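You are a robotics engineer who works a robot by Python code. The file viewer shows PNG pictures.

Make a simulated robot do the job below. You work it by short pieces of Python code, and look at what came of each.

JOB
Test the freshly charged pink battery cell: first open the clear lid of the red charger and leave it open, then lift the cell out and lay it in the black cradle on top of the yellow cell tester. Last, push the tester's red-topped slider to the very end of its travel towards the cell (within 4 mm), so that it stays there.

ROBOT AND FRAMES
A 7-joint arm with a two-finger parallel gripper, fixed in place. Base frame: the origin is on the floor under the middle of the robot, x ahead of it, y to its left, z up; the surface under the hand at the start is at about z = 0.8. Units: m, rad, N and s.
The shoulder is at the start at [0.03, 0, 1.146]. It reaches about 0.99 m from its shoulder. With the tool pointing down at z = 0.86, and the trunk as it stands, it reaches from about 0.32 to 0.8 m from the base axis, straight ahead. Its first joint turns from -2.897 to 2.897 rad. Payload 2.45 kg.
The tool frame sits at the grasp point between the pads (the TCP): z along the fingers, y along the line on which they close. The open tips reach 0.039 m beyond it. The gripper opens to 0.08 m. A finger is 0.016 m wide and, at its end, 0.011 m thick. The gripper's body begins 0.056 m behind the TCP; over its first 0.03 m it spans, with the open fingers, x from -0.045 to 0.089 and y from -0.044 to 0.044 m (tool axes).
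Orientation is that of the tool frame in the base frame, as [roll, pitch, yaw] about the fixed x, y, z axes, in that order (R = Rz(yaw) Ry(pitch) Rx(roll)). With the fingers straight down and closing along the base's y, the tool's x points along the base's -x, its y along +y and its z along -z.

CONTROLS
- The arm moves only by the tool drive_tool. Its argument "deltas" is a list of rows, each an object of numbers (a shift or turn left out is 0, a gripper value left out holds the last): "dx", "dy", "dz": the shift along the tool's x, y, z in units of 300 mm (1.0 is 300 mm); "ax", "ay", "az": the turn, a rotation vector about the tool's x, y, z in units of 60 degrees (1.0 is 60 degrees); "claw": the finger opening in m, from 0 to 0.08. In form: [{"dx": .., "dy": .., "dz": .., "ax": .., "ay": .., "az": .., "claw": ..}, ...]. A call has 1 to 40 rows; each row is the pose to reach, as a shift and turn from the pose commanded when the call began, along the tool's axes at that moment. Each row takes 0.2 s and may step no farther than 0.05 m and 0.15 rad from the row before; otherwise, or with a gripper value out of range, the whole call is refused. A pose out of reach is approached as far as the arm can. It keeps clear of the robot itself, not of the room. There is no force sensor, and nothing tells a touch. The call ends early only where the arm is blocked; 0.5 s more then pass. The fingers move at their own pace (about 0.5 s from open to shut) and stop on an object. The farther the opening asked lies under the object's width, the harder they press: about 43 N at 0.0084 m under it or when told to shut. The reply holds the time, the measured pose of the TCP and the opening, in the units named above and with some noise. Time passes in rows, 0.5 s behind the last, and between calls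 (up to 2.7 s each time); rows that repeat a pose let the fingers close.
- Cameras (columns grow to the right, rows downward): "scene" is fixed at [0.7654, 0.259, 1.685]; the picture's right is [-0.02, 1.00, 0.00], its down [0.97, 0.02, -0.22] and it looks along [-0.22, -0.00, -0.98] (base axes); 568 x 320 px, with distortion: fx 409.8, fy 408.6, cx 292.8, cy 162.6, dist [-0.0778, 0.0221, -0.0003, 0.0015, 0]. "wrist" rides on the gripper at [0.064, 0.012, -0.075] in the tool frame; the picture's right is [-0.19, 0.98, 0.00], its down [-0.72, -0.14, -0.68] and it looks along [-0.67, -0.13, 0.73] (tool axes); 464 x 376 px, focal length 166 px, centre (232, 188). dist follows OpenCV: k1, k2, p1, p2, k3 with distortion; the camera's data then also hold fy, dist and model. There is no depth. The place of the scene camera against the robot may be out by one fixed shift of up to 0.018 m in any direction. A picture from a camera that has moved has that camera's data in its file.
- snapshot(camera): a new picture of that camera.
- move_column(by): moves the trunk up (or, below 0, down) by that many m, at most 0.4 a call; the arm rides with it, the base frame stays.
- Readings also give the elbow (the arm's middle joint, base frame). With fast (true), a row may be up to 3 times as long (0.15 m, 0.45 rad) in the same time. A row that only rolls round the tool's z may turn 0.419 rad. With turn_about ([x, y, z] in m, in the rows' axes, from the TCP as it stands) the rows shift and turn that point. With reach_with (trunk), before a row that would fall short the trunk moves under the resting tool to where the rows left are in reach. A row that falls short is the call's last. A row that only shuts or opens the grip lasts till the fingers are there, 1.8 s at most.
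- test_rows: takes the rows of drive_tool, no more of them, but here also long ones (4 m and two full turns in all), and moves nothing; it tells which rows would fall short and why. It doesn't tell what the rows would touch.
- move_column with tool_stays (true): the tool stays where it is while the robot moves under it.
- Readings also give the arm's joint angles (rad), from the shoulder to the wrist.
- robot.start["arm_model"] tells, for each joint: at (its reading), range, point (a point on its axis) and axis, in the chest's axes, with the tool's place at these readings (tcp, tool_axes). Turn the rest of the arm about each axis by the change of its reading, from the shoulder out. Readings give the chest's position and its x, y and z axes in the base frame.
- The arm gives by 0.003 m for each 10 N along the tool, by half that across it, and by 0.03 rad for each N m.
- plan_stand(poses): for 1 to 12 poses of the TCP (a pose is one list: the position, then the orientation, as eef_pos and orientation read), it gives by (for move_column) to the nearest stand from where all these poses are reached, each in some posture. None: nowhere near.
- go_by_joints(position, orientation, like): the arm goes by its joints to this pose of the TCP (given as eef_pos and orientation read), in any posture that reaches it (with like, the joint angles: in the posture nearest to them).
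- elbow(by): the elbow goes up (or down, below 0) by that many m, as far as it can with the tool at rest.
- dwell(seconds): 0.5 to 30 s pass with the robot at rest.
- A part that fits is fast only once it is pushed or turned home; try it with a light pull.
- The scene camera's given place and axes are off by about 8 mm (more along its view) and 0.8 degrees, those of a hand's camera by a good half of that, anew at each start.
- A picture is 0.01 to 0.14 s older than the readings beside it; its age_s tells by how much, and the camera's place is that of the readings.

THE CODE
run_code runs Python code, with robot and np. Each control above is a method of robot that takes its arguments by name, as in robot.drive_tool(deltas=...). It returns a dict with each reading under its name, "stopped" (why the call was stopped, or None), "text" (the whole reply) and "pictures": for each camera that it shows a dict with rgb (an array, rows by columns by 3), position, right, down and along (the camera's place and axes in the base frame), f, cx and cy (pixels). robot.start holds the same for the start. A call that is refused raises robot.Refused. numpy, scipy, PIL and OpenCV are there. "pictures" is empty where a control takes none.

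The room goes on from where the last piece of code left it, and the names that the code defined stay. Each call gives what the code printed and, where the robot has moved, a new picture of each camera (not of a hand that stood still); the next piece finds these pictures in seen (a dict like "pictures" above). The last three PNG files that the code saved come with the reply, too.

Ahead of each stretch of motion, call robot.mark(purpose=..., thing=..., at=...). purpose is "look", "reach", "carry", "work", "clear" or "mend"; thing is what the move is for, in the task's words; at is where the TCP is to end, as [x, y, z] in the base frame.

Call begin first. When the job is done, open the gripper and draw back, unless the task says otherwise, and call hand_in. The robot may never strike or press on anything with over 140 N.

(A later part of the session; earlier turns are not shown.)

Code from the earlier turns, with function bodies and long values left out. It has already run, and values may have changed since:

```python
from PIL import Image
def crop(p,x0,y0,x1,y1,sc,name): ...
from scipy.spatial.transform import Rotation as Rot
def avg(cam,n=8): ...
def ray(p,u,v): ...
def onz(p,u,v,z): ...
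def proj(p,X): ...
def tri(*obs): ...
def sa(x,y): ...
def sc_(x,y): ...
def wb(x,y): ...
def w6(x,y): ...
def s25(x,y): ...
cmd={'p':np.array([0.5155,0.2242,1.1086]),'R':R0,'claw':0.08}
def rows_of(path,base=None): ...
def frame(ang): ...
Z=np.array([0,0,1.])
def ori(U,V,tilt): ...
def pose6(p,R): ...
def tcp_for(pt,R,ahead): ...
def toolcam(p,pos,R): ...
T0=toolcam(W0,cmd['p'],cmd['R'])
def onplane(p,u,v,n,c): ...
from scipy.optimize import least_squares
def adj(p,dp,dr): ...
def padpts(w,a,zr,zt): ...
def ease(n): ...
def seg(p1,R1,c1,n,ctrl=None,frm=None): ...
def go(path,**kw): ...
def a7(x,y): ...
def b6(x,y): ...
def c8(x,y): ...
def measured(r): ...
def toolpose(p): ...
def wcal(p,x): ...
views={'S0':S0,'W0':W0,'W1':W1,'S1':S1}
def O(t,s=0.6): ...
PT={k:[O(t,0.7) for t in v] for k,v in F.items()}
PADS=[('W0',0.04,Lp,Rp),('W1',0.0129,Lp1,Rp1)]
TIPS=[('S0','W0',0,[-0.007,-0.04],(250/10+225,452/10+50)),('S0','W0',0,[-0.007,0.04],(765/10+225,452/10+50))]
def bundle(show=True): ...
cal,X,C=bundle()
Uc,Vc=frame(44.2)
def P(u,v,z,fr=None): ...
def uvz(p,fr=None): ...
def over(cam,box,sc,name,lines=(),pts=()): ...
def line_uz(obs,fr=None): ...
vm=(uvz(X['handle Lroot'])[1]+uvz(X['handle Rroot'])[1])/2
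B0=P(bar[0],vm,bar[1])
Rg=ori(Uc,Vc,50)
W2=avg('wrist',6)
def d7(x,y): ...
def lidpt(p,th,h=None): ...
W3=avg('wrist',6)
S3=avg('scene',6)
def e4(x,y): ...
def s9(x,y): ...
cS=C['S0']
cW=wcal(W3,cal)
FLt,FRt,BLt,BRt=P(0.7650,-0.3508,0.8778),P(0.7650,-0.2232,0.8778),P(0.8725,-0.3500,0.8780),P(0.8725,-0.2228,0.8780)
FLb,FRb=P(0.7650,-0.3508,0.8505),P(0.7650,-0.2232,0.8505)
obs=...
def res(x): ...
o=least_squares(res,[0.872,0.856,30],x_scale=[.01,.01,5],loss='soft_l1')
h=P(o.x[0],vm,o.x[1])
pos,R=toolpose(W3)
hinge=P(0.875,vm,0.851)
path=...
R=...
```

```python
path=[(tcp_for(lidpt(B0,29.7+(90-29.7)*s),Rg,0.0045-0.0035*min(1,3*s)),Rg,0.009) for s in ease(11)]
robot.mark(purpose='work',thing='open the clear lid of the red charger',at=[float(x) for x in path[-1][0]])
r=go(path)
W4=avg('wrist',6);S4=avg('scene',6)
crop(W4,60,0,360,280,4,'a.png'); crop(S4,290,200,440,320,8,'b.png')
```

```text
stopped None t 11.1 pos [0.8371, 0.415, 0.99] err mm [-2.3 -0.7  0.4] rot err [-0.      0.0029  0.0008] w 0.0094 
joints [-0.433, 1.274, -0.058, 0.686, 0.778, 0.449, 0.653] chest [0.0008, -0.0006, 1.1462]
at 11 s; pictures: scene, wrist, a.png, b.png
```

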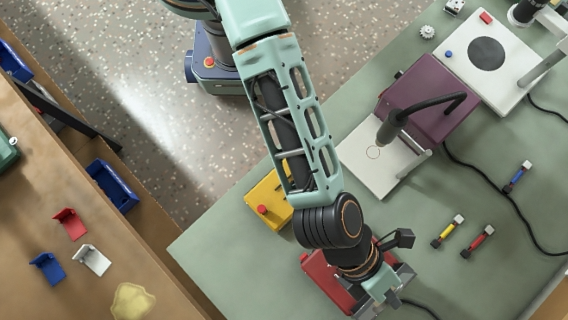

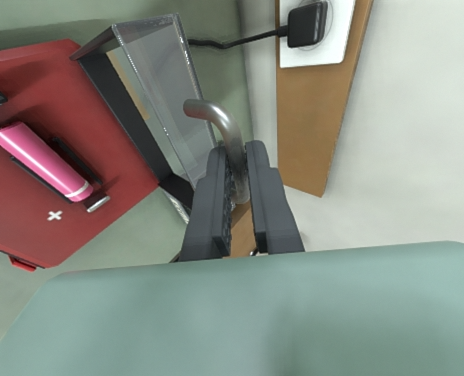

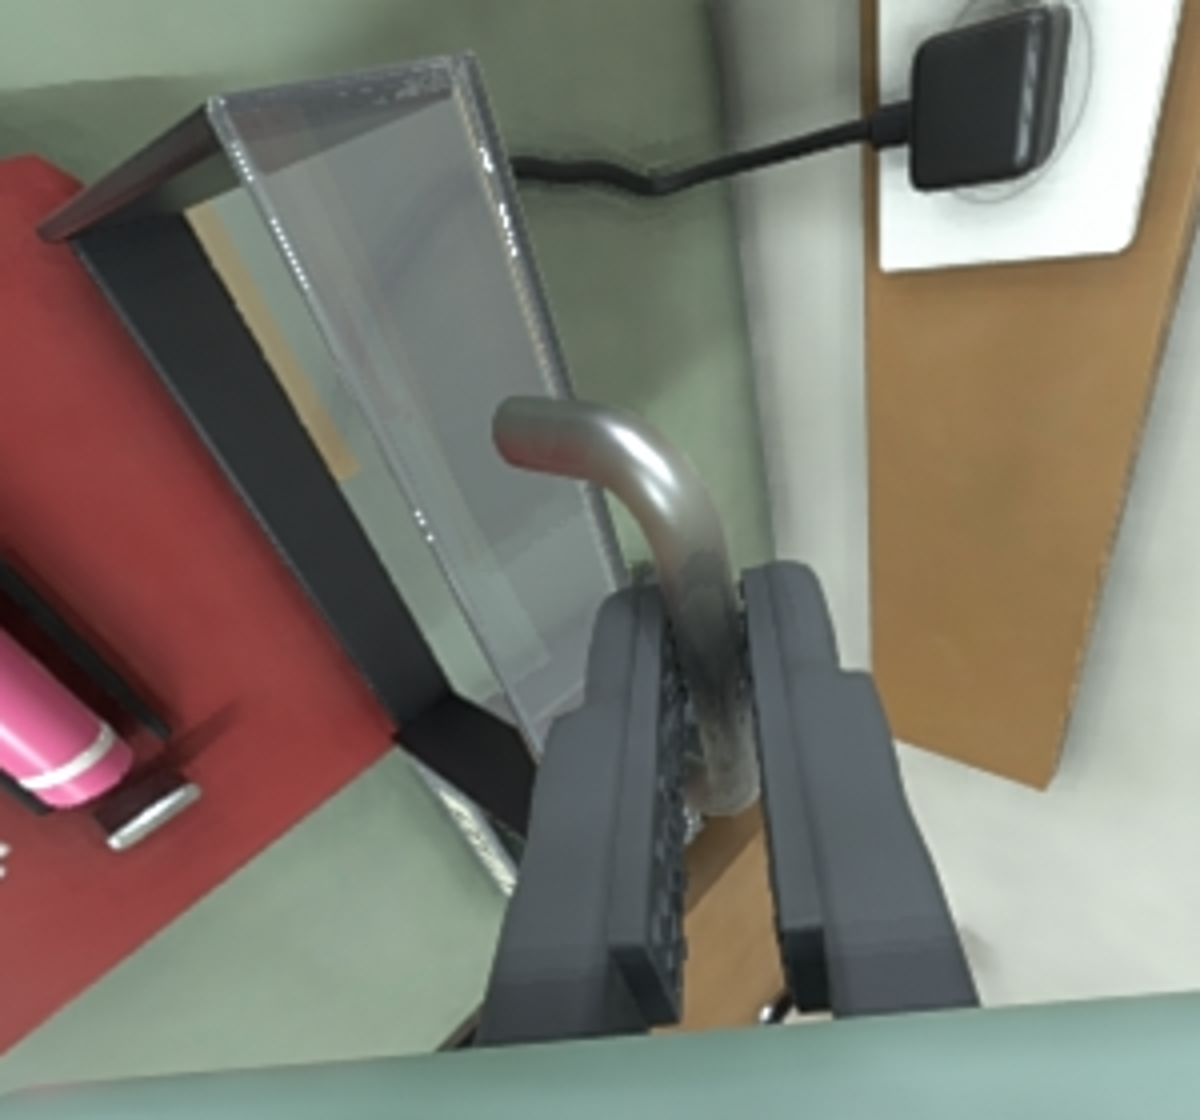

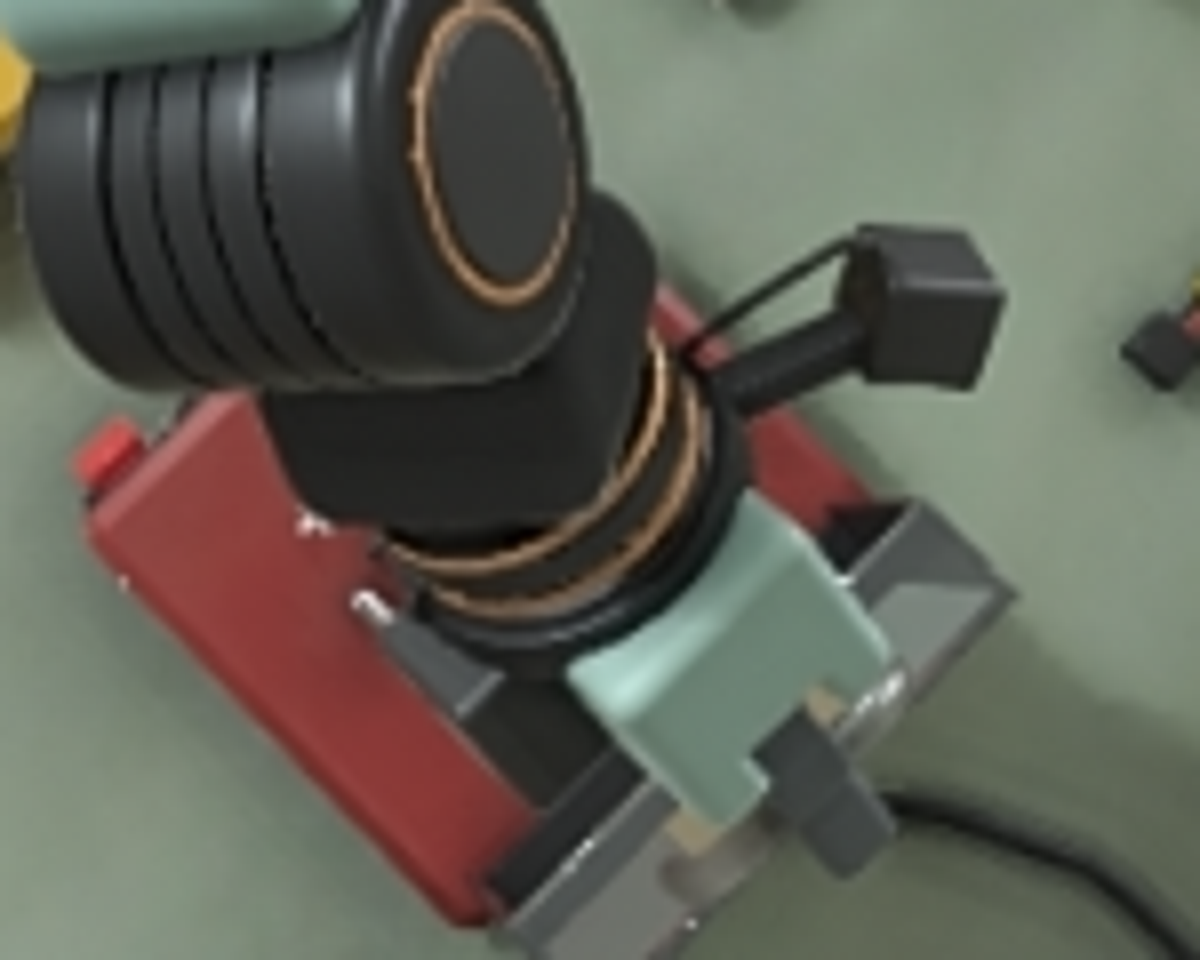

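```python
def f4(x,y): return (60+x/4,y/4)
def s8(x,y): return (290+x/8,200+y/8)
cW4=wcal(W4,cal); BRb=P(0.8725,-0.2228,0.8505); BLb=P(0.8725,-0.3500,0.8505)
obs4=[(cS,FRt,s8(1015,595)),(cS,FRb,s8(918,497)),(cS,FLb,s8(492,935)),(cW4,FRt,f4(470,52)),(cW4,FRb,f4(210,98)),(cW4,BRb,f4(38,235)),(cW4,BLb,f4(392,740))]
def res(x):
    h=P(x[0],vm,x[1]); return np.concatenate([proj(c,lidpt(p,x[2],h))[0]-uv for c,p,uv in obs]+[proj(c,lidpt(p,x[3],h))[0]-uv for c,p,uv in obs4])
o=least_squares(res,[0.872,0.856,30,90],x_scale=[.01,.01,5,5],loss='soft_l1'); print(o.x,np.round(o.fun,1))
h=P(o.x[0],vm,o.x[1]); pos,R=toolpose(W4); print('bar in tool',R.inv().apply(lidpt(B0,o.x[3],h)-pos))
ims=[np.array(Image.fromarray((np.clip((w['rgb']/255.)**0.6,0,1)*255).astype(np.uint8)).crop((210,110,270,215)).resize((480,840),Image.BICUBIC)) for w in (W2,W3,W4)]
Image.fromarray(np.hstack(ims)).save('a.png')
crop(W4,0,80,140,260,6,'b.png')
```

```text
[ 0.8789  0.8515 29.1732 86.6192] [-0.9 -1.2  0.7 -1.2  0.6 -0.   1.1  0.5 -0.2 -0.8  0.4  0.1  0.1 -0.4
  0.   0.3  1.1  2.5  1.4 -0.   1.8  0.4  1.8 -0.6  1.7  7.3 -0.7  8.
  0.5  1.8 -0.6  3. ]
bar in tool [-0.0013  0.0005 -0.0045]
at 11 s; pictures: a.png, b.png
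```

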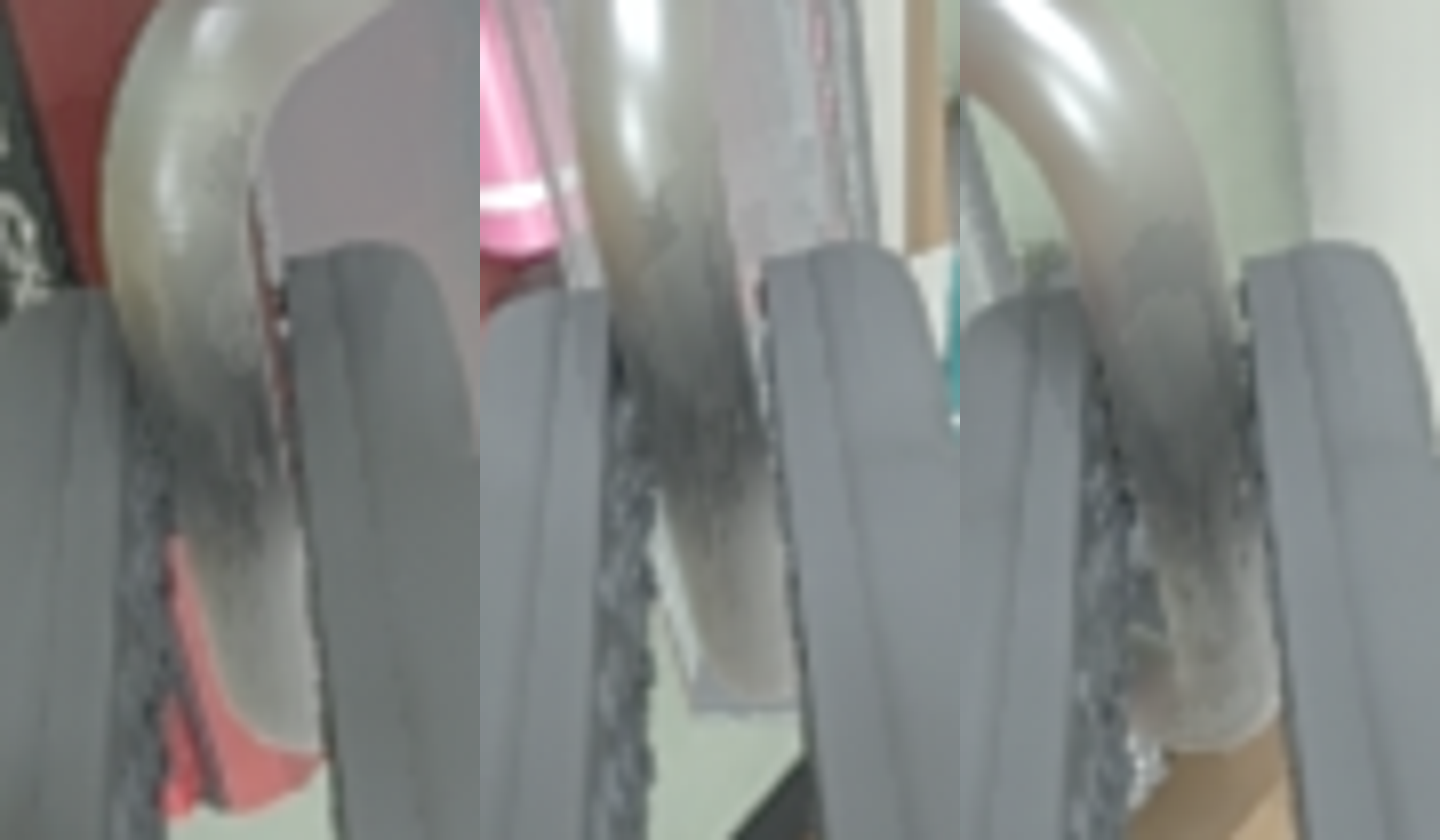

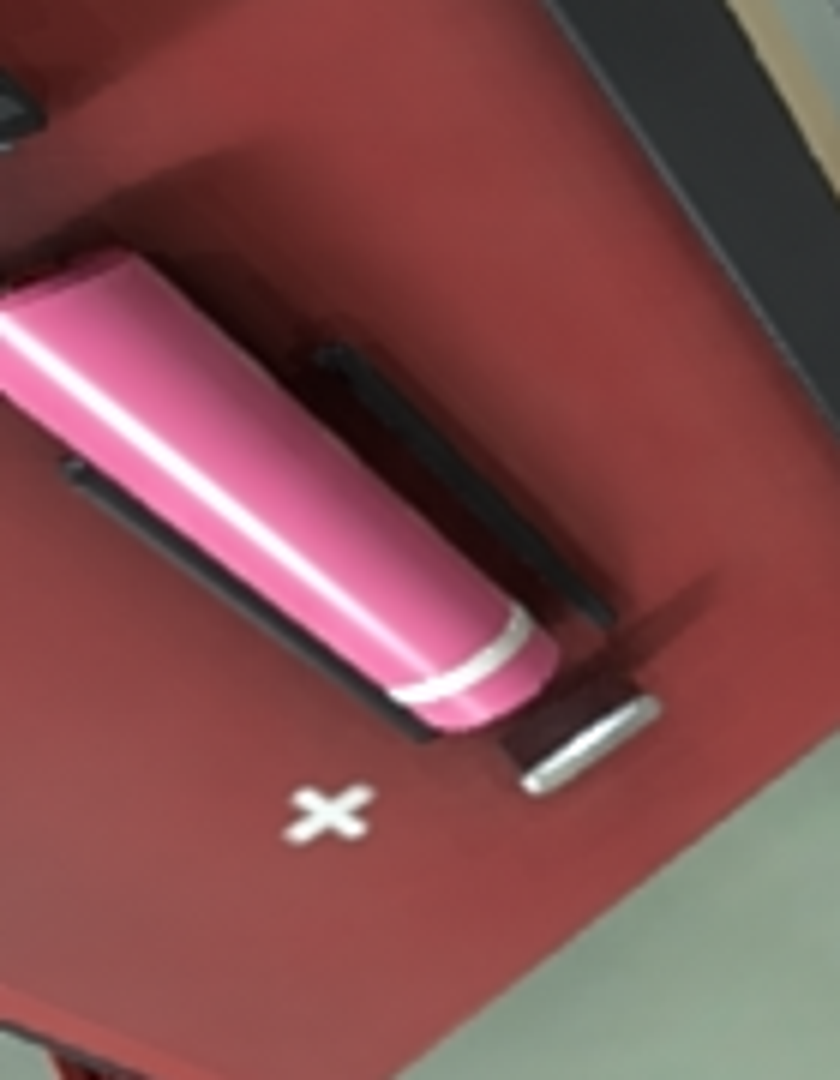

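```python
views.update(W2=W2,W3=W3,W4=W4)
def g6(x,y): return (x/6,80+y/6)
PT['plus']+=[('W3',*e4(385,611),.4),('W4',*g6(328,815),.4)]
PT['minus']+=[('W3',*e4(296,361),.4),('W2',160+483/5,412/5,.8)]
PT['contact']+=[('W4',*g6(592,747),1),('W2',*d7(950,435),1.5)]
PT['crailF+']=[('W3',*e4(366,383),1),('W4',*g6(70,470),1)]
PT['crailF-']=[('W3',*e4(427,570),1),('W4',*g6(423,735),1)]
PT['plugA']=[('W1',1097/3,116/3,1),('W3',e4(981,180)[0],e4(981,180)[1],1),('W4',*f4(881,272),1)]
PT['boardA']=[('W1',997/3,447/3,1),('W3',*e4(871,646),1),('W2',346.5,163.5,1.5)]
PT['boardB']=[('W1',1129/3,472/3,1),('W4',*f4(1046,790),1),('W2',401,174.5,1.5),('W3',364.5,171,1.5)]
for k in ('lid FL','lid FR','lid BL','lid BR'): PT.pop(k,None)
# lid corners: name, view, pixel, sigma, state
LID=[('FLt','S0',sa(160,608)[1:],.6,0),('FRt','S0',sa(592,193)[1:],.6,0),('BLt','S0',sa(525,985)[1:],.6,0),('BRt','S0',sa(948,555)[1:],.6,0),
('FRt','W1',a7(545,95)[1:],1,0),('BRt','W1',a7(982,12)[1:],1,0),('BLt','W1',a7(912,858)[1:],1,0),('FRb','W1',a7(365,152)[1:],1,0),('FLt','W0',wb(252,622)[1:],1,0),
('FLt','S0',s9(272,728),.7,1),('FRt','S0',s9(714,280),.7,1),('BLt','S0',s9(562,1035),1,1),('BRt','S0',s9(984,600),1,1),('FLb','S0',s9(214,668),.7,1),('FRb','S0',s9(652,228),.7,1),('FRt','W3',e4(582,3),1.5,1),('FRb','W3',e4(349,74),1,1),('BRt','W3',e4(643,32),1.5,1),
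('FRt','S0',s8(1015,595),.7,2),('FRb','S0',s8(918,497),.7,2),('FLb','S0',s8(492,935),1,2),('FRt','W4',f4(470,52),1.2,2),('FRb','W4',f4(210,98),1.2,2),('BRb','W4',f4(38,235),1.2,2),('BLb','W4',f4(392,740),1.5,2)]
PADS.append(('W2',0.0046,np.array([d7(443,395),(np.nan,np.nan),d7(430,1015),d7(492,1160)]),np.array([d7(603,368),(np.nan,np.nan),d7(668,995),d7(690,1140)])))
def lidc(n,g,th):
    fr=frame(g[0]); p=P(g[1] if n[0]=='F' else g[2], g[3] if n[1]=='L' else g[4], g[5] if n[2]=='t' else g[6],fr); h=P(g[7],0,g[8],fr)
    return h+Rot.from_rotvec(fr[1]*np.radians(th)).apply(p-h)
def bundle2(show=True):
    names=list(PT); X0=np.concatenate([tri(*[(views[a],b,c) for a,b,c,_ in PT[k]])[0] for k in names]); npad=len(PADS)
    WV=[k for k in views if k[0]=='W']; ns=max(l[4] for l in LID)
    parts=[np.r_[cal[:12]],[0.007,0.06,0.001],[0.038]+[0.02]*(npad-1),np.zeros(6*len(WV)),[44.2,.765,.8725,-.3505,-.223,.878,.8505,.876,.851],[30]+[90]*(ns-1),X0]
    cuts=np.cumsum([len(p) for p in parts])[:-1]
    def unpack(x):
        c,pad,zt,dv,g,th,X=np.split(x,cuts); dv=dv.reshape(-1,6)
        C={k:(adj(wcal(v,c[:6]),dv[WV.index(k),:3],dv[WV.index(k),3:]) if k[0]=='W' else adj(v,c[6:9],c[9:12])) for k,v in views.items()}
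        return c,pad,zt,dv,g,np.r_[0,th],X.reshape(-1,3),C
    def res(x):
        c,(a,ln,dw),zt,dv,g,th,X,C=unpack(x); r=[]
        for k,Pt in zip(names,X):
            for v,u_,v_,s in PT[k]: r+=list((proj(C[v],Pt)[0]-[u_,v_])/s)
        for n,v,uv,s,st in LID: r+=list((proj(C[v],lidc(n,g,th[st]))[0]-uv)/s)
        cT=adj(T0,c[:3],c[3:6])
        for i,(v,w,L,R_) in enumerate(PADS):
            e=(proj(cT,padpts(w+dw,a,zt[i]-ln,zt[i]))-np.vstack([L,R_]))/0.8
            if i>0: e[5]*=0.1
            r+=list(np.nan_to_num(e).ravel())
        for sv,wv,i,xy,uv in TIPS:
            pos,R=toolpose(views[wv]); r+=list((proj(C[sv],pos+R.apply([xy[0],xy[1],zt[i]]))[0]-uv)/0.7)
        return np.r_[r,c[:3]/0.005,c[3:6]/0.008,c[6:9]/0.012,c[9:12]/0.014,(zt[0]-0.039)/0.002,dw/0.001,(dv/[.0008,.0008,.0008,.002,.002,.002]).ravel()]
    x0=np.concatenate(parts); xs=np.where(np.abs(x0)>5,2,0.01)
    o=least_squares(res,x0,x_scale=xs,loss='soft_l1',max_nfev=40)
    c,pad,zt,dv,g,th,X,C=unpack(o.x); X=dict(zip(names,X))
    print('wrist',c[:6],'scene',c[6:12],'pad',pad,'tips',zt,'cost',o.cost,len(o.fun)); print('dv',WV,np.round(dv*1000,1)); print('lid',g,th)
    if show:
        for k in names: print(k,X[k],'uvz',uvz(X[k]),[round(float(np.linalg.norm(proj(C[v],X[k])[0]-[u_,v_])),1) for v,u_,v_,s in PT[k]])
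        print([round(float(np.linalg.norm(proj(C[v],lidc(n,g,th[st]))[0]-uv)),1) for n,v,uv,s,st in LID])
    return c,X,C,g,th
cal,X,C,g,th=bundle2()
```

```text
wrist [-0.0078 -0.0048  0.0028  0.0039 -0.0028 -0.0001] scene [-0.003   0.0071  0.0022 -0.0149 -0.015   0.0037] pad [0.0073 0.0598 0.001 ] tips [0.0383 0.0215 0.0166] cost 35.237776314199024 288
dv ['W0', 'W1', 'W2', 'W3', 'W4'] [[ 0.1  0.3  0.2  0.8 -0.8  0.6]
 [ 0.8  0.4  0.1 -0.2 -0.4  0.7]
 [-0.2  0.3 -0.2  0.   0.   0.7]
 [ 0.1 -0.2  0.1 -0.1  0.3 -0.3]
 [-0.1 -1.  -0.6  0.4  0.8 -1.2]]
lid [45.1039  0.7644  0.873  -0.365  -0.2356  0.8759  0.848   0.876   0.8487] [ 0.     29.4664 87.4996]
slider top [0.6858 0.1897 0.8756] uvz [ 0.6239 -0.3421  0.8756] [0.1, 0.1]
rail1 end [0.6424 0.2141 0.8432] uvz [ 0.6098 -0.2943  0.8432] [0.2, 0.2, 0.4]
rail2 end [0.6618 0.2331 0.8433] uvz [ 0.637  -0.2943  0.8433] [0.2, 0.3, 0.1]
rail1 st [0.6086 0.2475 0.845 ] uvz [ 0.6088 -0.2469  0.845 ] [0.5, 0.1, 0.8]
rail2 st [0.6281 0.2666 0.8446] uvz [ 0.6361 -0.2468  0.8446] [0.3, 0.4, 0.9]
stop [0.6119 0.2627 0.8534] uvz [ 0.6218 -0.2383  0.8534] [0.0, 0.0]
tester c1 [0.661  0.1493 0.833 ] uvz [ 0.5779 -0.3538  0.833 ] [0.1, 0.1]
tester c2 [0.7241 0.2157 0.8357] uvz [ 0.6695 -0.3502  0.8357] [0.1, 0.1]
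tester c3 [0.6224 0.316  0.8353] uvz [ 0.6665 -0.2074  0.8353] [0.3, 0.3]
handle L [0.753  0.2925 0.8644] uvz [ 0.7438 -0.3153  0.8644] [0.1, 0.1]
handle R [0.7138 0.3313 0.8656] uvz [ 0.7427 -0.2601  0.8656] [0.3, 0.3]
handle Lroot [0.7733 0.3083 0.8676] uvz [ 0.7693 -0.3181  0.8676] [0.5, 0.2, 0.4]
handle Rroot [0.7311 0.3509 0.8674] uvz [ 0.7687 -0.2582  0.8674] [0.4, 0.3, 0.5]
cell + [0.8048 0.3507 0.86  ] uvz [ 0.8215 -0.3096  0.86  ] [0.3, 0.4]
btn [0.7769 0.2744 0.8254] uvz [ 0.7482 -0.3449  0.8254] [0.3, 0.3]
white c [0.5491 0.3336 0.8087] uvz [ 0.6263 -0.1437  0.8087] [0.2, 0.2]
white c2 [0.6542 0.4381 0.8134] uvz [ 0.7744 -0.142   0.8134] [0.2, 0.2]
circle [0.5501 0.4241 0.8146] uvz [ 0.69   -0.0794  0.8146] [0.2, 0.1]
plus [0.7904 0.3245 0.8457] uvz [ 0.7929 -0.3184  0.8457] [0.3, 0.1, 0.3, 0.3]
minus [0.7492 0.3698 0.8459] uvz [ 0.7949 -0.2572  0.8459] [0.2, 2.0, 0.4, 0.1]
band [0.8012 0.3542 0.8599] uvz [ 0.8214 -0.3047  0.8599] [0.5, 0.6]
contact [0.8154 0.3415 0.8644] uvz [ 0.8226 -0.3236  0.8644] [1.2, 0.2, 1.2, 1.1, 1.6]
crailF+ [0.7642 0.3728 0.8496] uvz [ 0.8077 -0.2655  0.8496] [0.4, 0.3]
crailF- [0.7988 0.3385 0.8483] uvz [ 0.8086 -0.3142  0.8483] [0.5, 0.4]
plugA [0.9956 0.5721 0.8932] uvz [ 1.1127 -0.2839  0.8932] [0.2, 0.2, 0.1]
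boardA [1.1853 0.4017 0.8782] uvz [ 1.1298 -0.5384  0.8782] [0.6, 0.3, 1.0]
boardB [1.1853 0.4027 0.9854] uvz [ 1.1305 -0.5376  0.9854] [0.2, 0.3, 0.4, 1.0]
[0.4, 0.5, 0.5, 0.1, 1.1, 1.2, 0.4, 0.7, 0.8, 0.9, 0.9, 0.5, 0.8, 0.2, 0.4, 0.6, 0.8, 0.6, 0.6, 0.5, 1.5, 0.3, 1.0, 0.7, 0.3]
at 11 s; pictures: none, as the robot has not moved
```

```python
Uc,Vc=frame(45.0); U,V=Uc,Vc
fr=frame(g[0]); vm_=(g[3]+g[4])/2
hinge=P(g[7],vm_,g[8],fr); B0=P(g[1]-0.028,vm_,0.8672,fr)
print('bar in tool now',cmd['R'].inv().apply(lidpt(B0,th[2])-cmd['p']))
off=cmd['R'].inv().apply(lidpt(B0,th[2])-cmd['p'])
path=[(lidpt(B0,th[2]+(96-th[2])*s)-Rg.apply(off),Rg,0.009) for s in ease(5)]
print(robot.test_rows(deltas=rows_of(path))['text'])
robot.mark(purpose='work',thing='open the clear lid of the red charger',at=[float(x) for x in path[-1][0]])
r=go(path)
W5=avg('wrist',6);S5=avg('scene',6)
Lid=lambda t:[[lidc(n,g,t) for n in ('FLt','FRt','BRt','BRb','FRb','FLb','BLb','BRb')],[lidc(n,g,t) for n in ('FRt','FRb')]]
over(wcal(W5,cal),(0,0,320,280),4,'a.png',Lid(96),[X['plus'],X['contact']]); cS=dict(C['S0'],rgb=S5['rgb']); over(cS,(290,200,440,320),8,'b.png',Lid(96),[X['plus'],X['btn']])
```

```text
bar in tool now [0.0006 0.0004 0.0015]
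every row is in reach
stopped None t 12.5 pos [0.8542, 0.4304, 0.9864] err mm [0.3 0.1 0.2] rot err [-0.      0.0029  0.0008] w 0.0094 
joints [-0.456, 1.429, -0.171, 0.374, 0.723, 0.578, 0.845] chest [0.001, -0.0006, 1.1462]
at 13 s; pictures: scene, wrist, a.png, b.png
```

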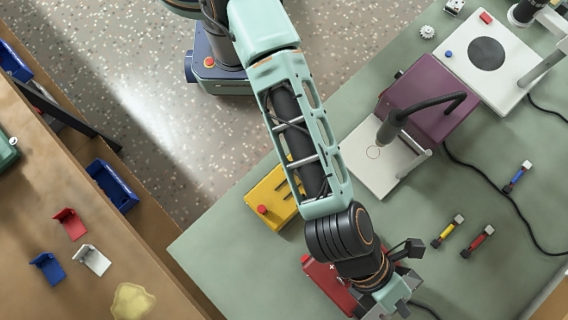

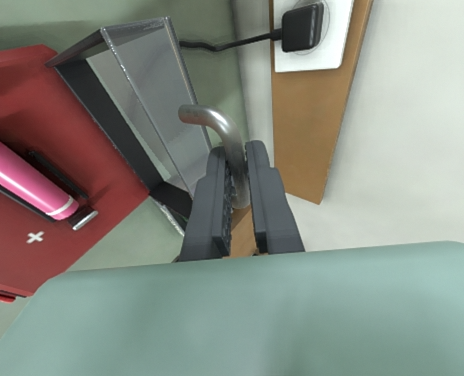

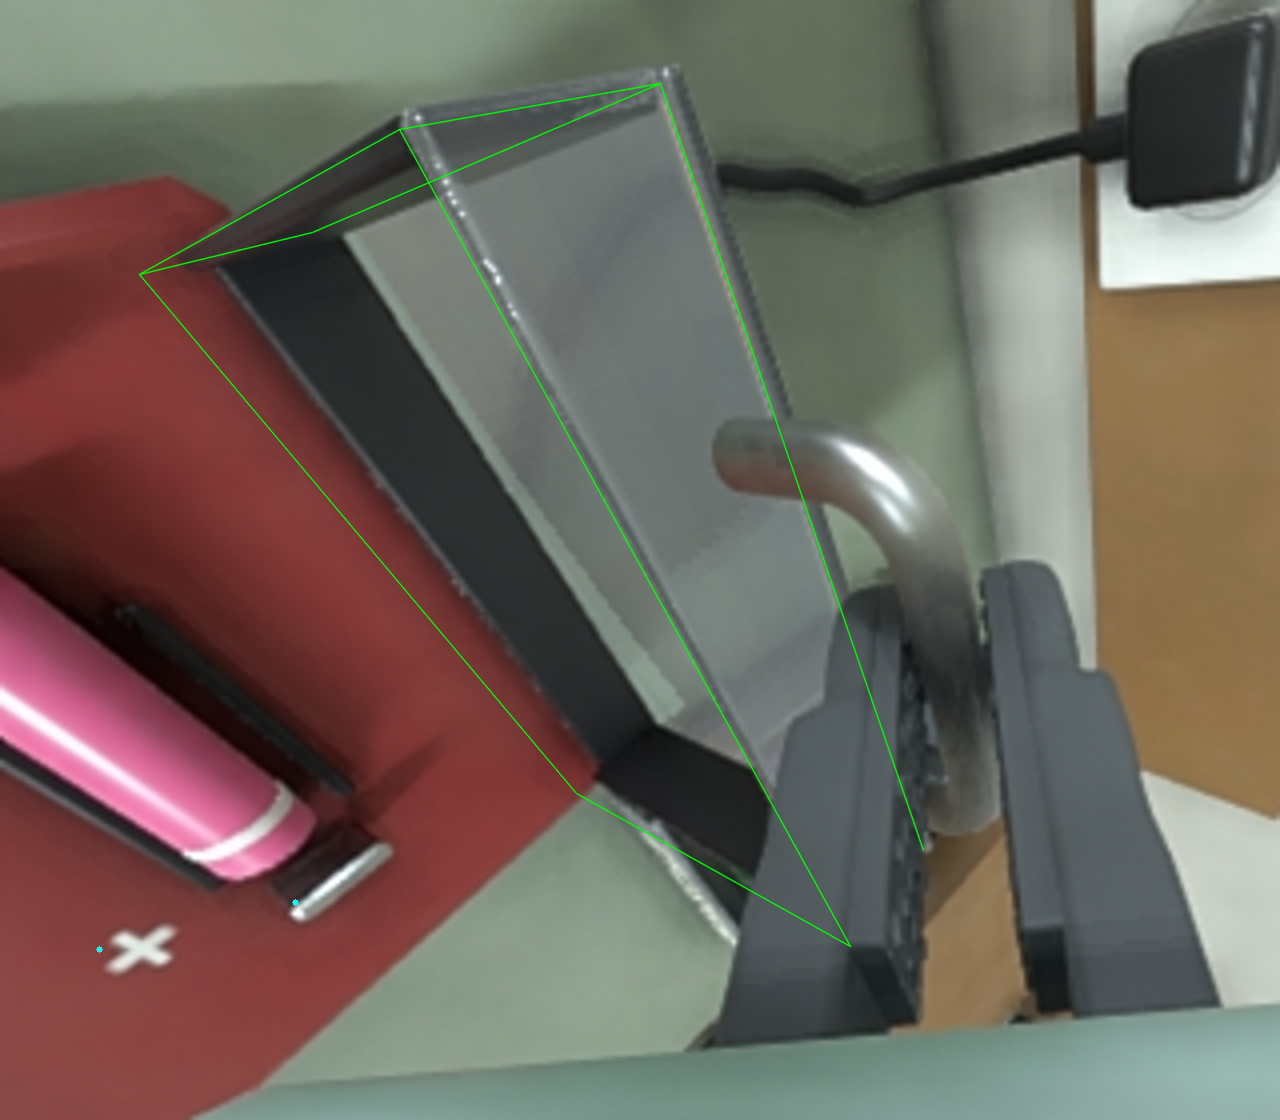

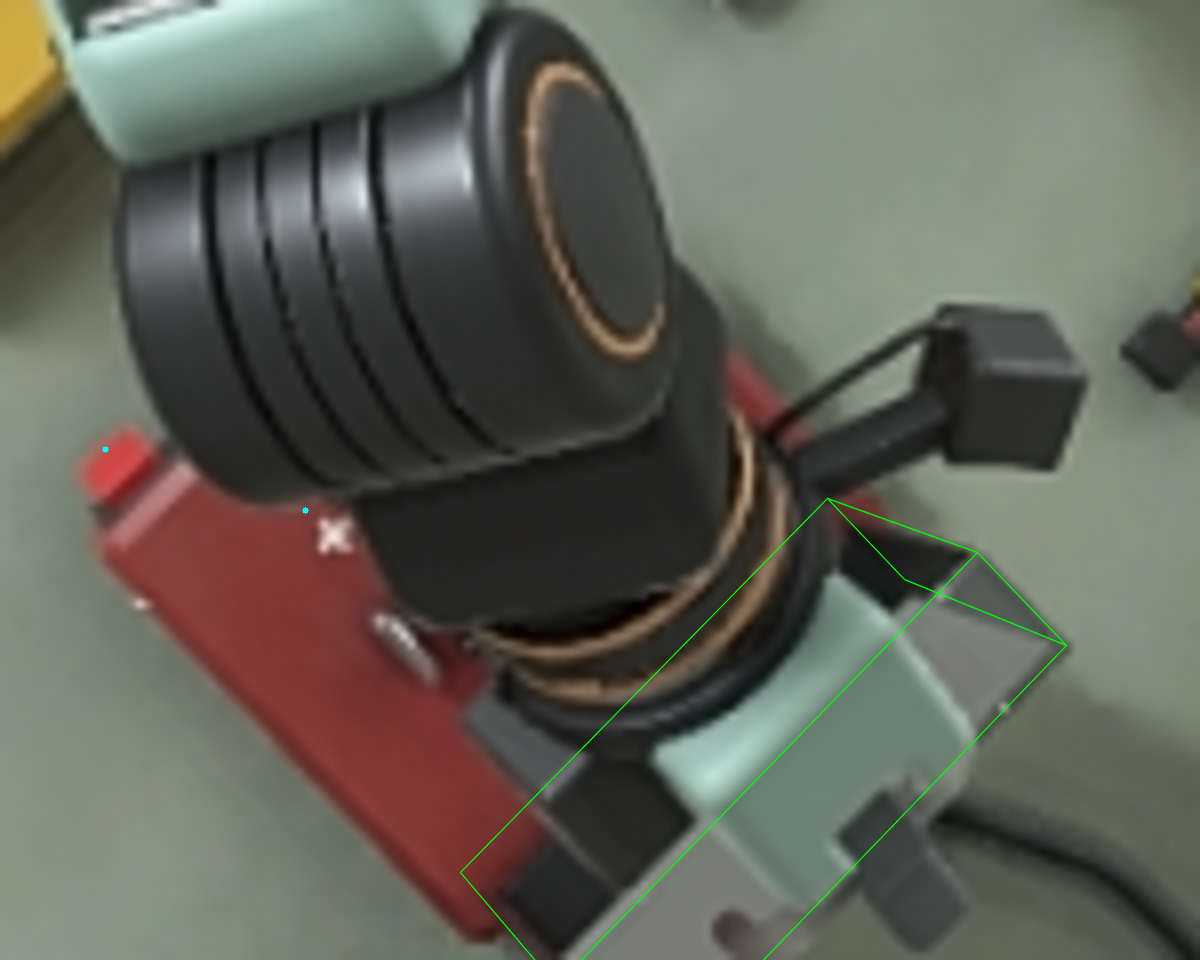

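```python
PTall={k:list(v) for k,v in PT.items()}; LIDall=list(LID)
for k in list(PT):
    if not k.startswith(('plug','board')): PT[k]=[o for o in PT[k] if o[0]!='W4']
    if len(PT[k])<2: PT.pop(k)
LID=[l for l in LID if l[4]<2]
cal,X,C,g,th=bundle2()
cS=C['S0']
def q4(x,y): return (x/4,y/4)
def fitstate(body,lid):
    fr=frame(g[0]); 
    def T(p,x):
        pv=P(0.883,0,0.802,fr); return pv+Rot.from_rotvec(fr[1]*np.radians(x[0])).apply(p-pv)+fr[0]*x[2]+fr[1]*x[3]+Z*x[4]
    def res(x): return np.concatenate([proj(c,T(p,x))[0]-uv for c,p,uv in body]+[(proj(c,T(lidc(n,g,x[1]),x))[0]-uv)*0.6 for c,n,uv in lid]+[x[2:5]/0.002])
    o=least_squares(res,[5,85,0,0,0],x_scale=[2,2,.01,.01,.01],loss='soft_l1'); print(o.x,np.round(o.fun,1)); return o.x,T
c4=wcal(W4,cal);c5=wcal(W5,cal)
x4,_=fitstate([(c4,X['plus'],g6(328,815)),(c4,X['contact'],g6(592,747)),(cS,X['btn'],s8(107,455))],[(cS if v=='S0' else c4,n,uv) for n,v,uv,s,st in LIDall if st==2])
x5,T=fitstate([(c5,X['plus'],q4(141,949)),(c5,X['contact'],q4(341,881)),(cS,X['btn'],s8(115,465)),(cS,X['plus'],s8(333,535))],[(c5,'FRt',q4(680,66)),(c5,'FRb',q4(408,110)),(c5,'BRb',q4(182,258)),(c5,'BLb',q4(595,778)),(cS,'FRt',s8(1067,645)),(cS,'FRb',s8(975,552))])
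```

```text
wrist [-0.0076 -0.0048  0.0025  0.0042 -0.0036 -0.0012] scene [-0.0015  0.0031 -0.0032 -0.0107 -0.0105 -0.0008] pad [0.0073 0.0599 0.001 ] tips [0.0382 0.0214 0.0165] cost 27.05250813344607 262
dv ['W0', 'W1', 'W2', 'W3', 'W4'] [[ 0.   0.4  0.1  0.8 -0.3  0.4]
 [ 0.5  0.5  0.2 -0.2 -0.1  0.1]
 [-0.1  0.1 -0.1 -0.   0.   0.4]
 [-0.3 -0.6 -0.4 -0.2  0.7 -0.2]
 [ 0.1 -0.2  0.  -0.2 -0.2 -0.4]]
lid [44.9279  0.7634  0.8712 -0.3615 -0.2332  0.8771  0.8495  0.8724  0.85  ] [ 0.     29.7255]
slider top [0.6841 0.1901 0.878 ] uvz [ 0.6182 -0.3493  0.878 ] [0.1, 0.1]
rail1 end [0.6413 0.2146 0.8455] uvz [ 0.6052 -0.3017  0.8455] [0.2, 0.2, 0.5]
rail2 end [0.6605 0.2334 0.8457] uvz [ 0.6321 -0.302   0.8457] [0.2, 0.2, 0.1]
rail1 st [0.6081 0.2475 0.8466] uvz [ 0.605  -0.2549  0.8466] [0.5, 0.0, 0.7]
rail2 st [0.6273 0.2665 0.8466] uvz [ 0.632  -0.2551  0.8466] [0.2, 0.3, 0.5]
stop [0.611  0.2627 0.8553] uvz [ 0.6178 -0.2463  0.8553] [0.1, 0.1]
tester c1 [0.6592 0.1504 0.8362] uvz [ 0.5724 -0.3598  0.8362] [0.0, 0.0]
tester c2 [0.722  0.216  0.8385] uvz [ 0.6633 -0.3578  0.8385] [0.1, 0.1]
tester c3 [0.6215 0.3157 0.837 ] uvz [ 0.6627 -0.2162  0.837 ] [0.2, 0.2]
handle L [0.7511 0.292  0.8665] uvz [ 0.7375 -0.3246  0.8665] [0.2, 0.3]
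handle R [0.7124 0.3307 0.8674] uvz [ 0.7376 -0.2699  0.8674] [0.4, 0.4]
handle Lroot [0.7713 0.3077 0.8691] uvz [ 0.7629 -0.3278  0.8691] [0.3, 0.0, 0.3]
handle Rroot [0.7296 0.3501 0.8686] uvz [ 0.7635 -0.2684  0.8686] [0.3, 0.4, 0.5]
cell + [0.8026 0.3496 0.8621] uvz [ 0.8147 -0.3203  0.8621] [0.1, 0.2]
btn [0.7745 0.274  0.8281] uvz [ 0.7414 -0.3539  0.8281] [0.2, 0.3]
white c [0.5486 0.3335 0.8101] uvz [ 0.6237 -0.1522  0.8101] [0.4, 0.3]
white c2 [0.6532 0.4373 0.8149] uvz [ 0.7711 -0.1527  0.8149] [0.2, 0.1]
circle [0.5496 0.4238 0.8153] uvz [ 0.6883 -0.089   0.8153] [0.2, 0.1]
plus [0.7882 0.324  0.847 ] uvz [ 0.7865 -0.3283  0.847 ] [0.2, 0.3, 0.3]
minus [0.7477 0.3687 0.8472] uvz [ 0.7894 -0.268   0.8472] [0.2, 2.1, 0.3, 0.1]
band [0.7991 0.3531 0.8612] uvz [ 0.8147 -0.3154  0.8612] [0.3, 0.4]
contact [0.8107 0.3394 0.8673] uvz [ 0.8133 -0.3332  0.8673] [0.2, 0.2, 0.6, 0.2]
plugA [0.9995 0.5753 0.8917] uvz [ 1.1135 -0.3     0.8917] [0.6, 0.6, 0.3]
boardA [1.1801 0.4004 0.8791] uvz [ 1.1176 -0.5513  0.8791] [0.6, 0.2, 0.9]
boardB [1.1903 0.4035 0.986 ] uvz [ 1.127  -0.5563  0.986 ] [0.2, 0.2, 0.5, 0.5]
[0.4, 0.6, 0.4, 0.1, 1.2, 0.7, 0.3, 0.5, 0.5, 0.7, 1.0, 0.7, 0.6, 0.2, 0.3, 0.4, 0.8, 1.3]
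[ 3.5358 84.2763  0.0014  0.0012  0.0005] [ 1.2  0.1 -0.2  2.   1.4  0.1  1.3  0.   1.5  0.3  2.1 -0.2 -0.6  0.3
 -0.   0.3 -0.7 -0.7 -0.6 -0.3  0.7  0.6  0.2]
[ 8.9438 84.6814  0.0023  0.0012  0.0005] [ 0.6 -0.  -0.2  2.8  2.2  0.7  1.5  0.6 -0.8  0.3  0.1  0.2 -1.1 -0.2
 -0.9 -0.1  1.4  0.4  1.4  0.4  1.2  0.6  0.2]
at 13 s; pictures: none, as the robot has not moved
```

```python
fr=frame(g[0]); vm_=(g[3]+g[4])/2
hinge=P(g[7],vm_,g[8],fr); B0=P(g[1]-0.028,vm_,0.8684,fr)
Bopen=lidpt(B0,84.6); Bnow=T(Bopen,x5); off=cmd['R'].inv().apply(Bnow-cmd['p']); print('bar in tool',off,uvz(Bnow),uvz(Bopen))
path=[]
for s in ease(9):
    x=x5*(1-s); path.append((T(Bopen,x)-Uc*0.001*s-Rg.apply(off*[1,1-s,1]),Rg,0.009))
print(uvz(path[-1][0]))
robot.mark(purpose='mend',thing='set the tipped red charger flat again',at=[float(x) for x in path[-1][0]])
r=go(path)
W6=avg('wrist',6);S6=avg('scene',6)
over(wcal(W6,cal),(0,0,320,280),4,'a.png',Lid(84.6),[X['plus'],X['contact']]); cS=dict(C['S0'],rgb=S6['rgb']); over(cS,(290,200,440,320),8,'b.png',Lid(84.6),[X['plus'],X['btn']])
```

```text
bar in tool [ 0.0025  0.0011 -0.0002] [ 0.9087 -0.2971  0.9872] [ 0.8774 -0.2983  0.9881]
[ 0.8765 -0.3007  0.988 ]
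stopped None t 14.9 pos [0.8327, 0.4079, 0.9906] err mm [0.3 0.8 2.6] rot err [ 0.0035 -0.0007  0.0008] w 0.0094 
joints [-0.41, 1.237, -0.009, 0.77, 0.794, 0.403, 0.588] chest [0.0009, -0.0006, 1.1463]
at 15 s; pictures: scene, wrist, a.png, b.png
```

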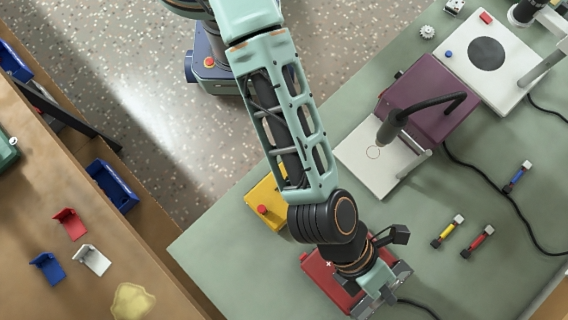

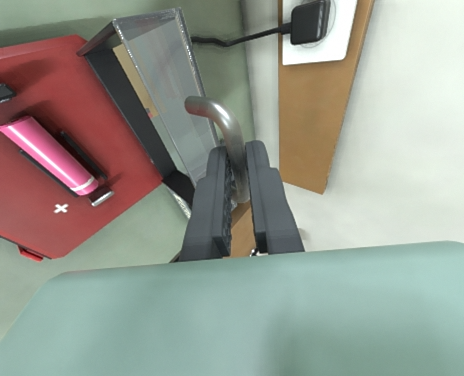

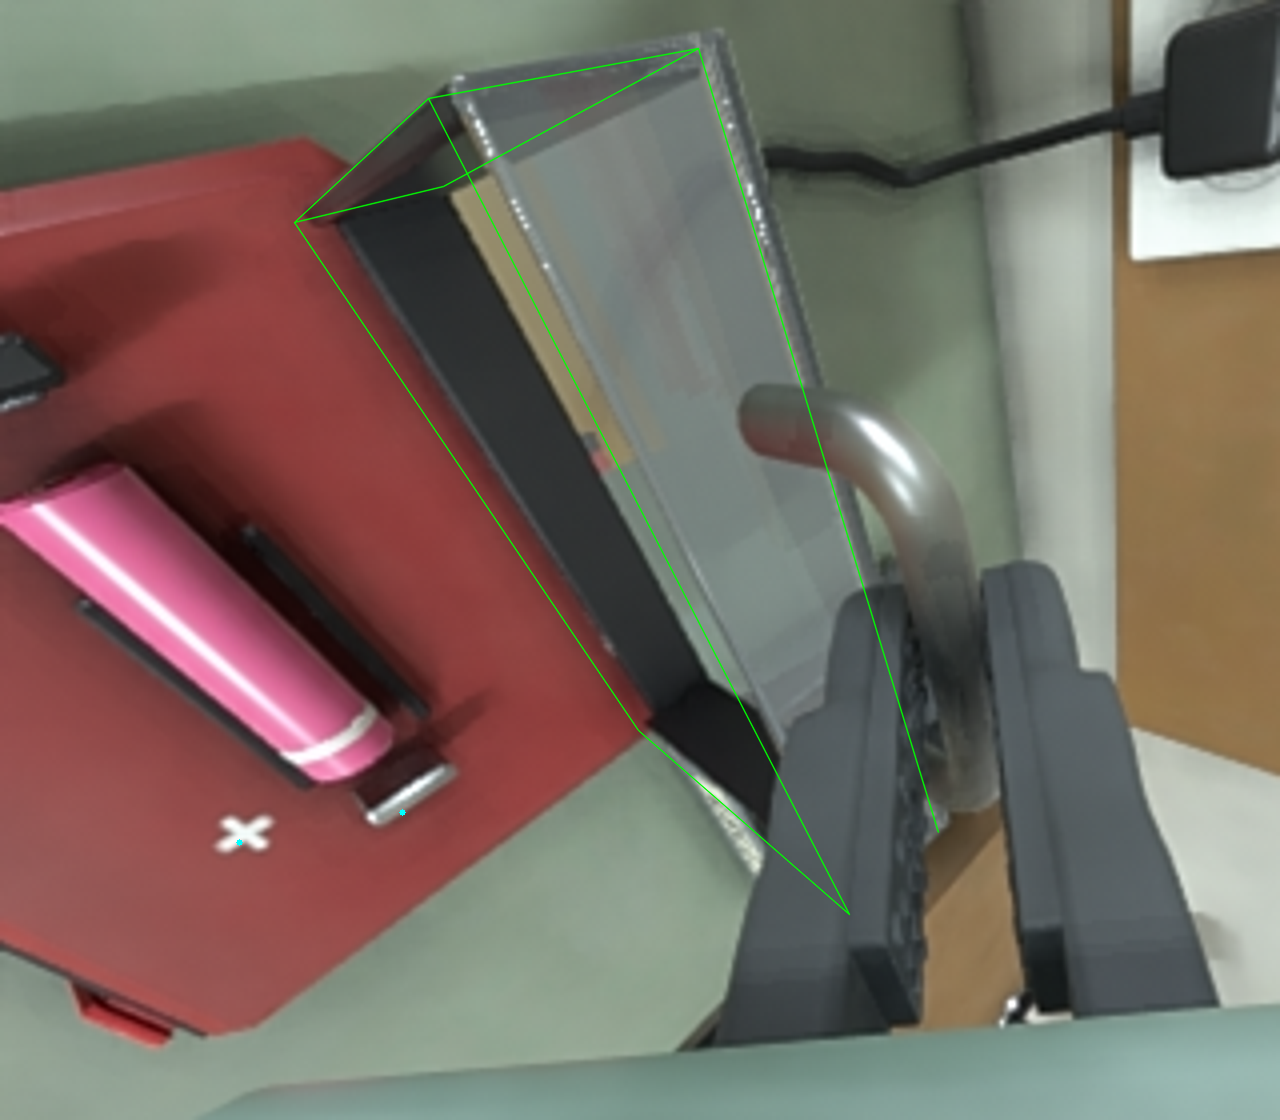

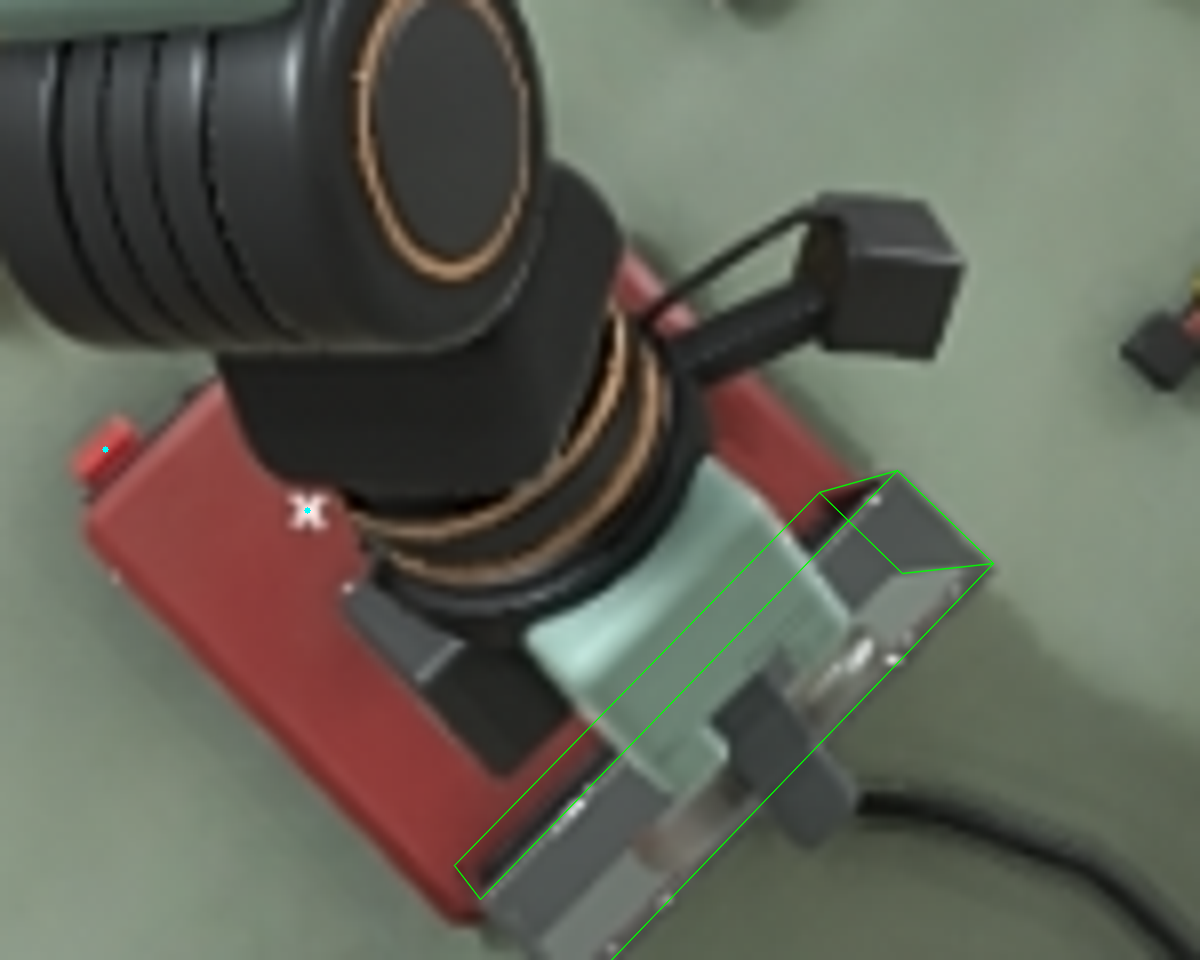

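```python
p0=cmd['p'].copy(); zt=Rg.apply([0,0,1.])
path=[(p0,Rg,0.016),(p0-zt*0.003,Rg,0.016),(p0-zt*0.010,Rg,0.016),(p0-zt*0.022,Rg,0.016),(p0-zt*0.038-Uc*0.003,Rg,0.028),(p0-zt*0.046-Uc*0.012,Rg,0.028)]
robot.mark(purpose='clear',thing='handle of the clear lid',at=[float(x) for x in path[-1][0]])
r=go(path)
W7=avg('wrist',6);S7=avg('scene',6)
over(wcal(W7,cal),(0,0,320,280),4,'a.png',Lid(84.6),[X['plus'],X['contact'],X['minus']]); cS=dict(C['S0'],rgb=S7['rgb']); over(cS,(290,200,440,320),8,'b.png',Lid(84.6),[X['plus'],X['btn']])
```

```text
stopped None t 17.1 pos [0.7987, 0.3755, 1.0186] err mm [0.  1.4 1. ] rot err [ 0.0035 -0.0007  0.0008] w 0.0277 
joints [-0.333, 1.047, 0.105, 1.086, 0.895, 0.3, 0.375] chest [0.0008, -0.0, 1.1445]
at 17 s; pictures: scene, wrist, a.png, b.png
```

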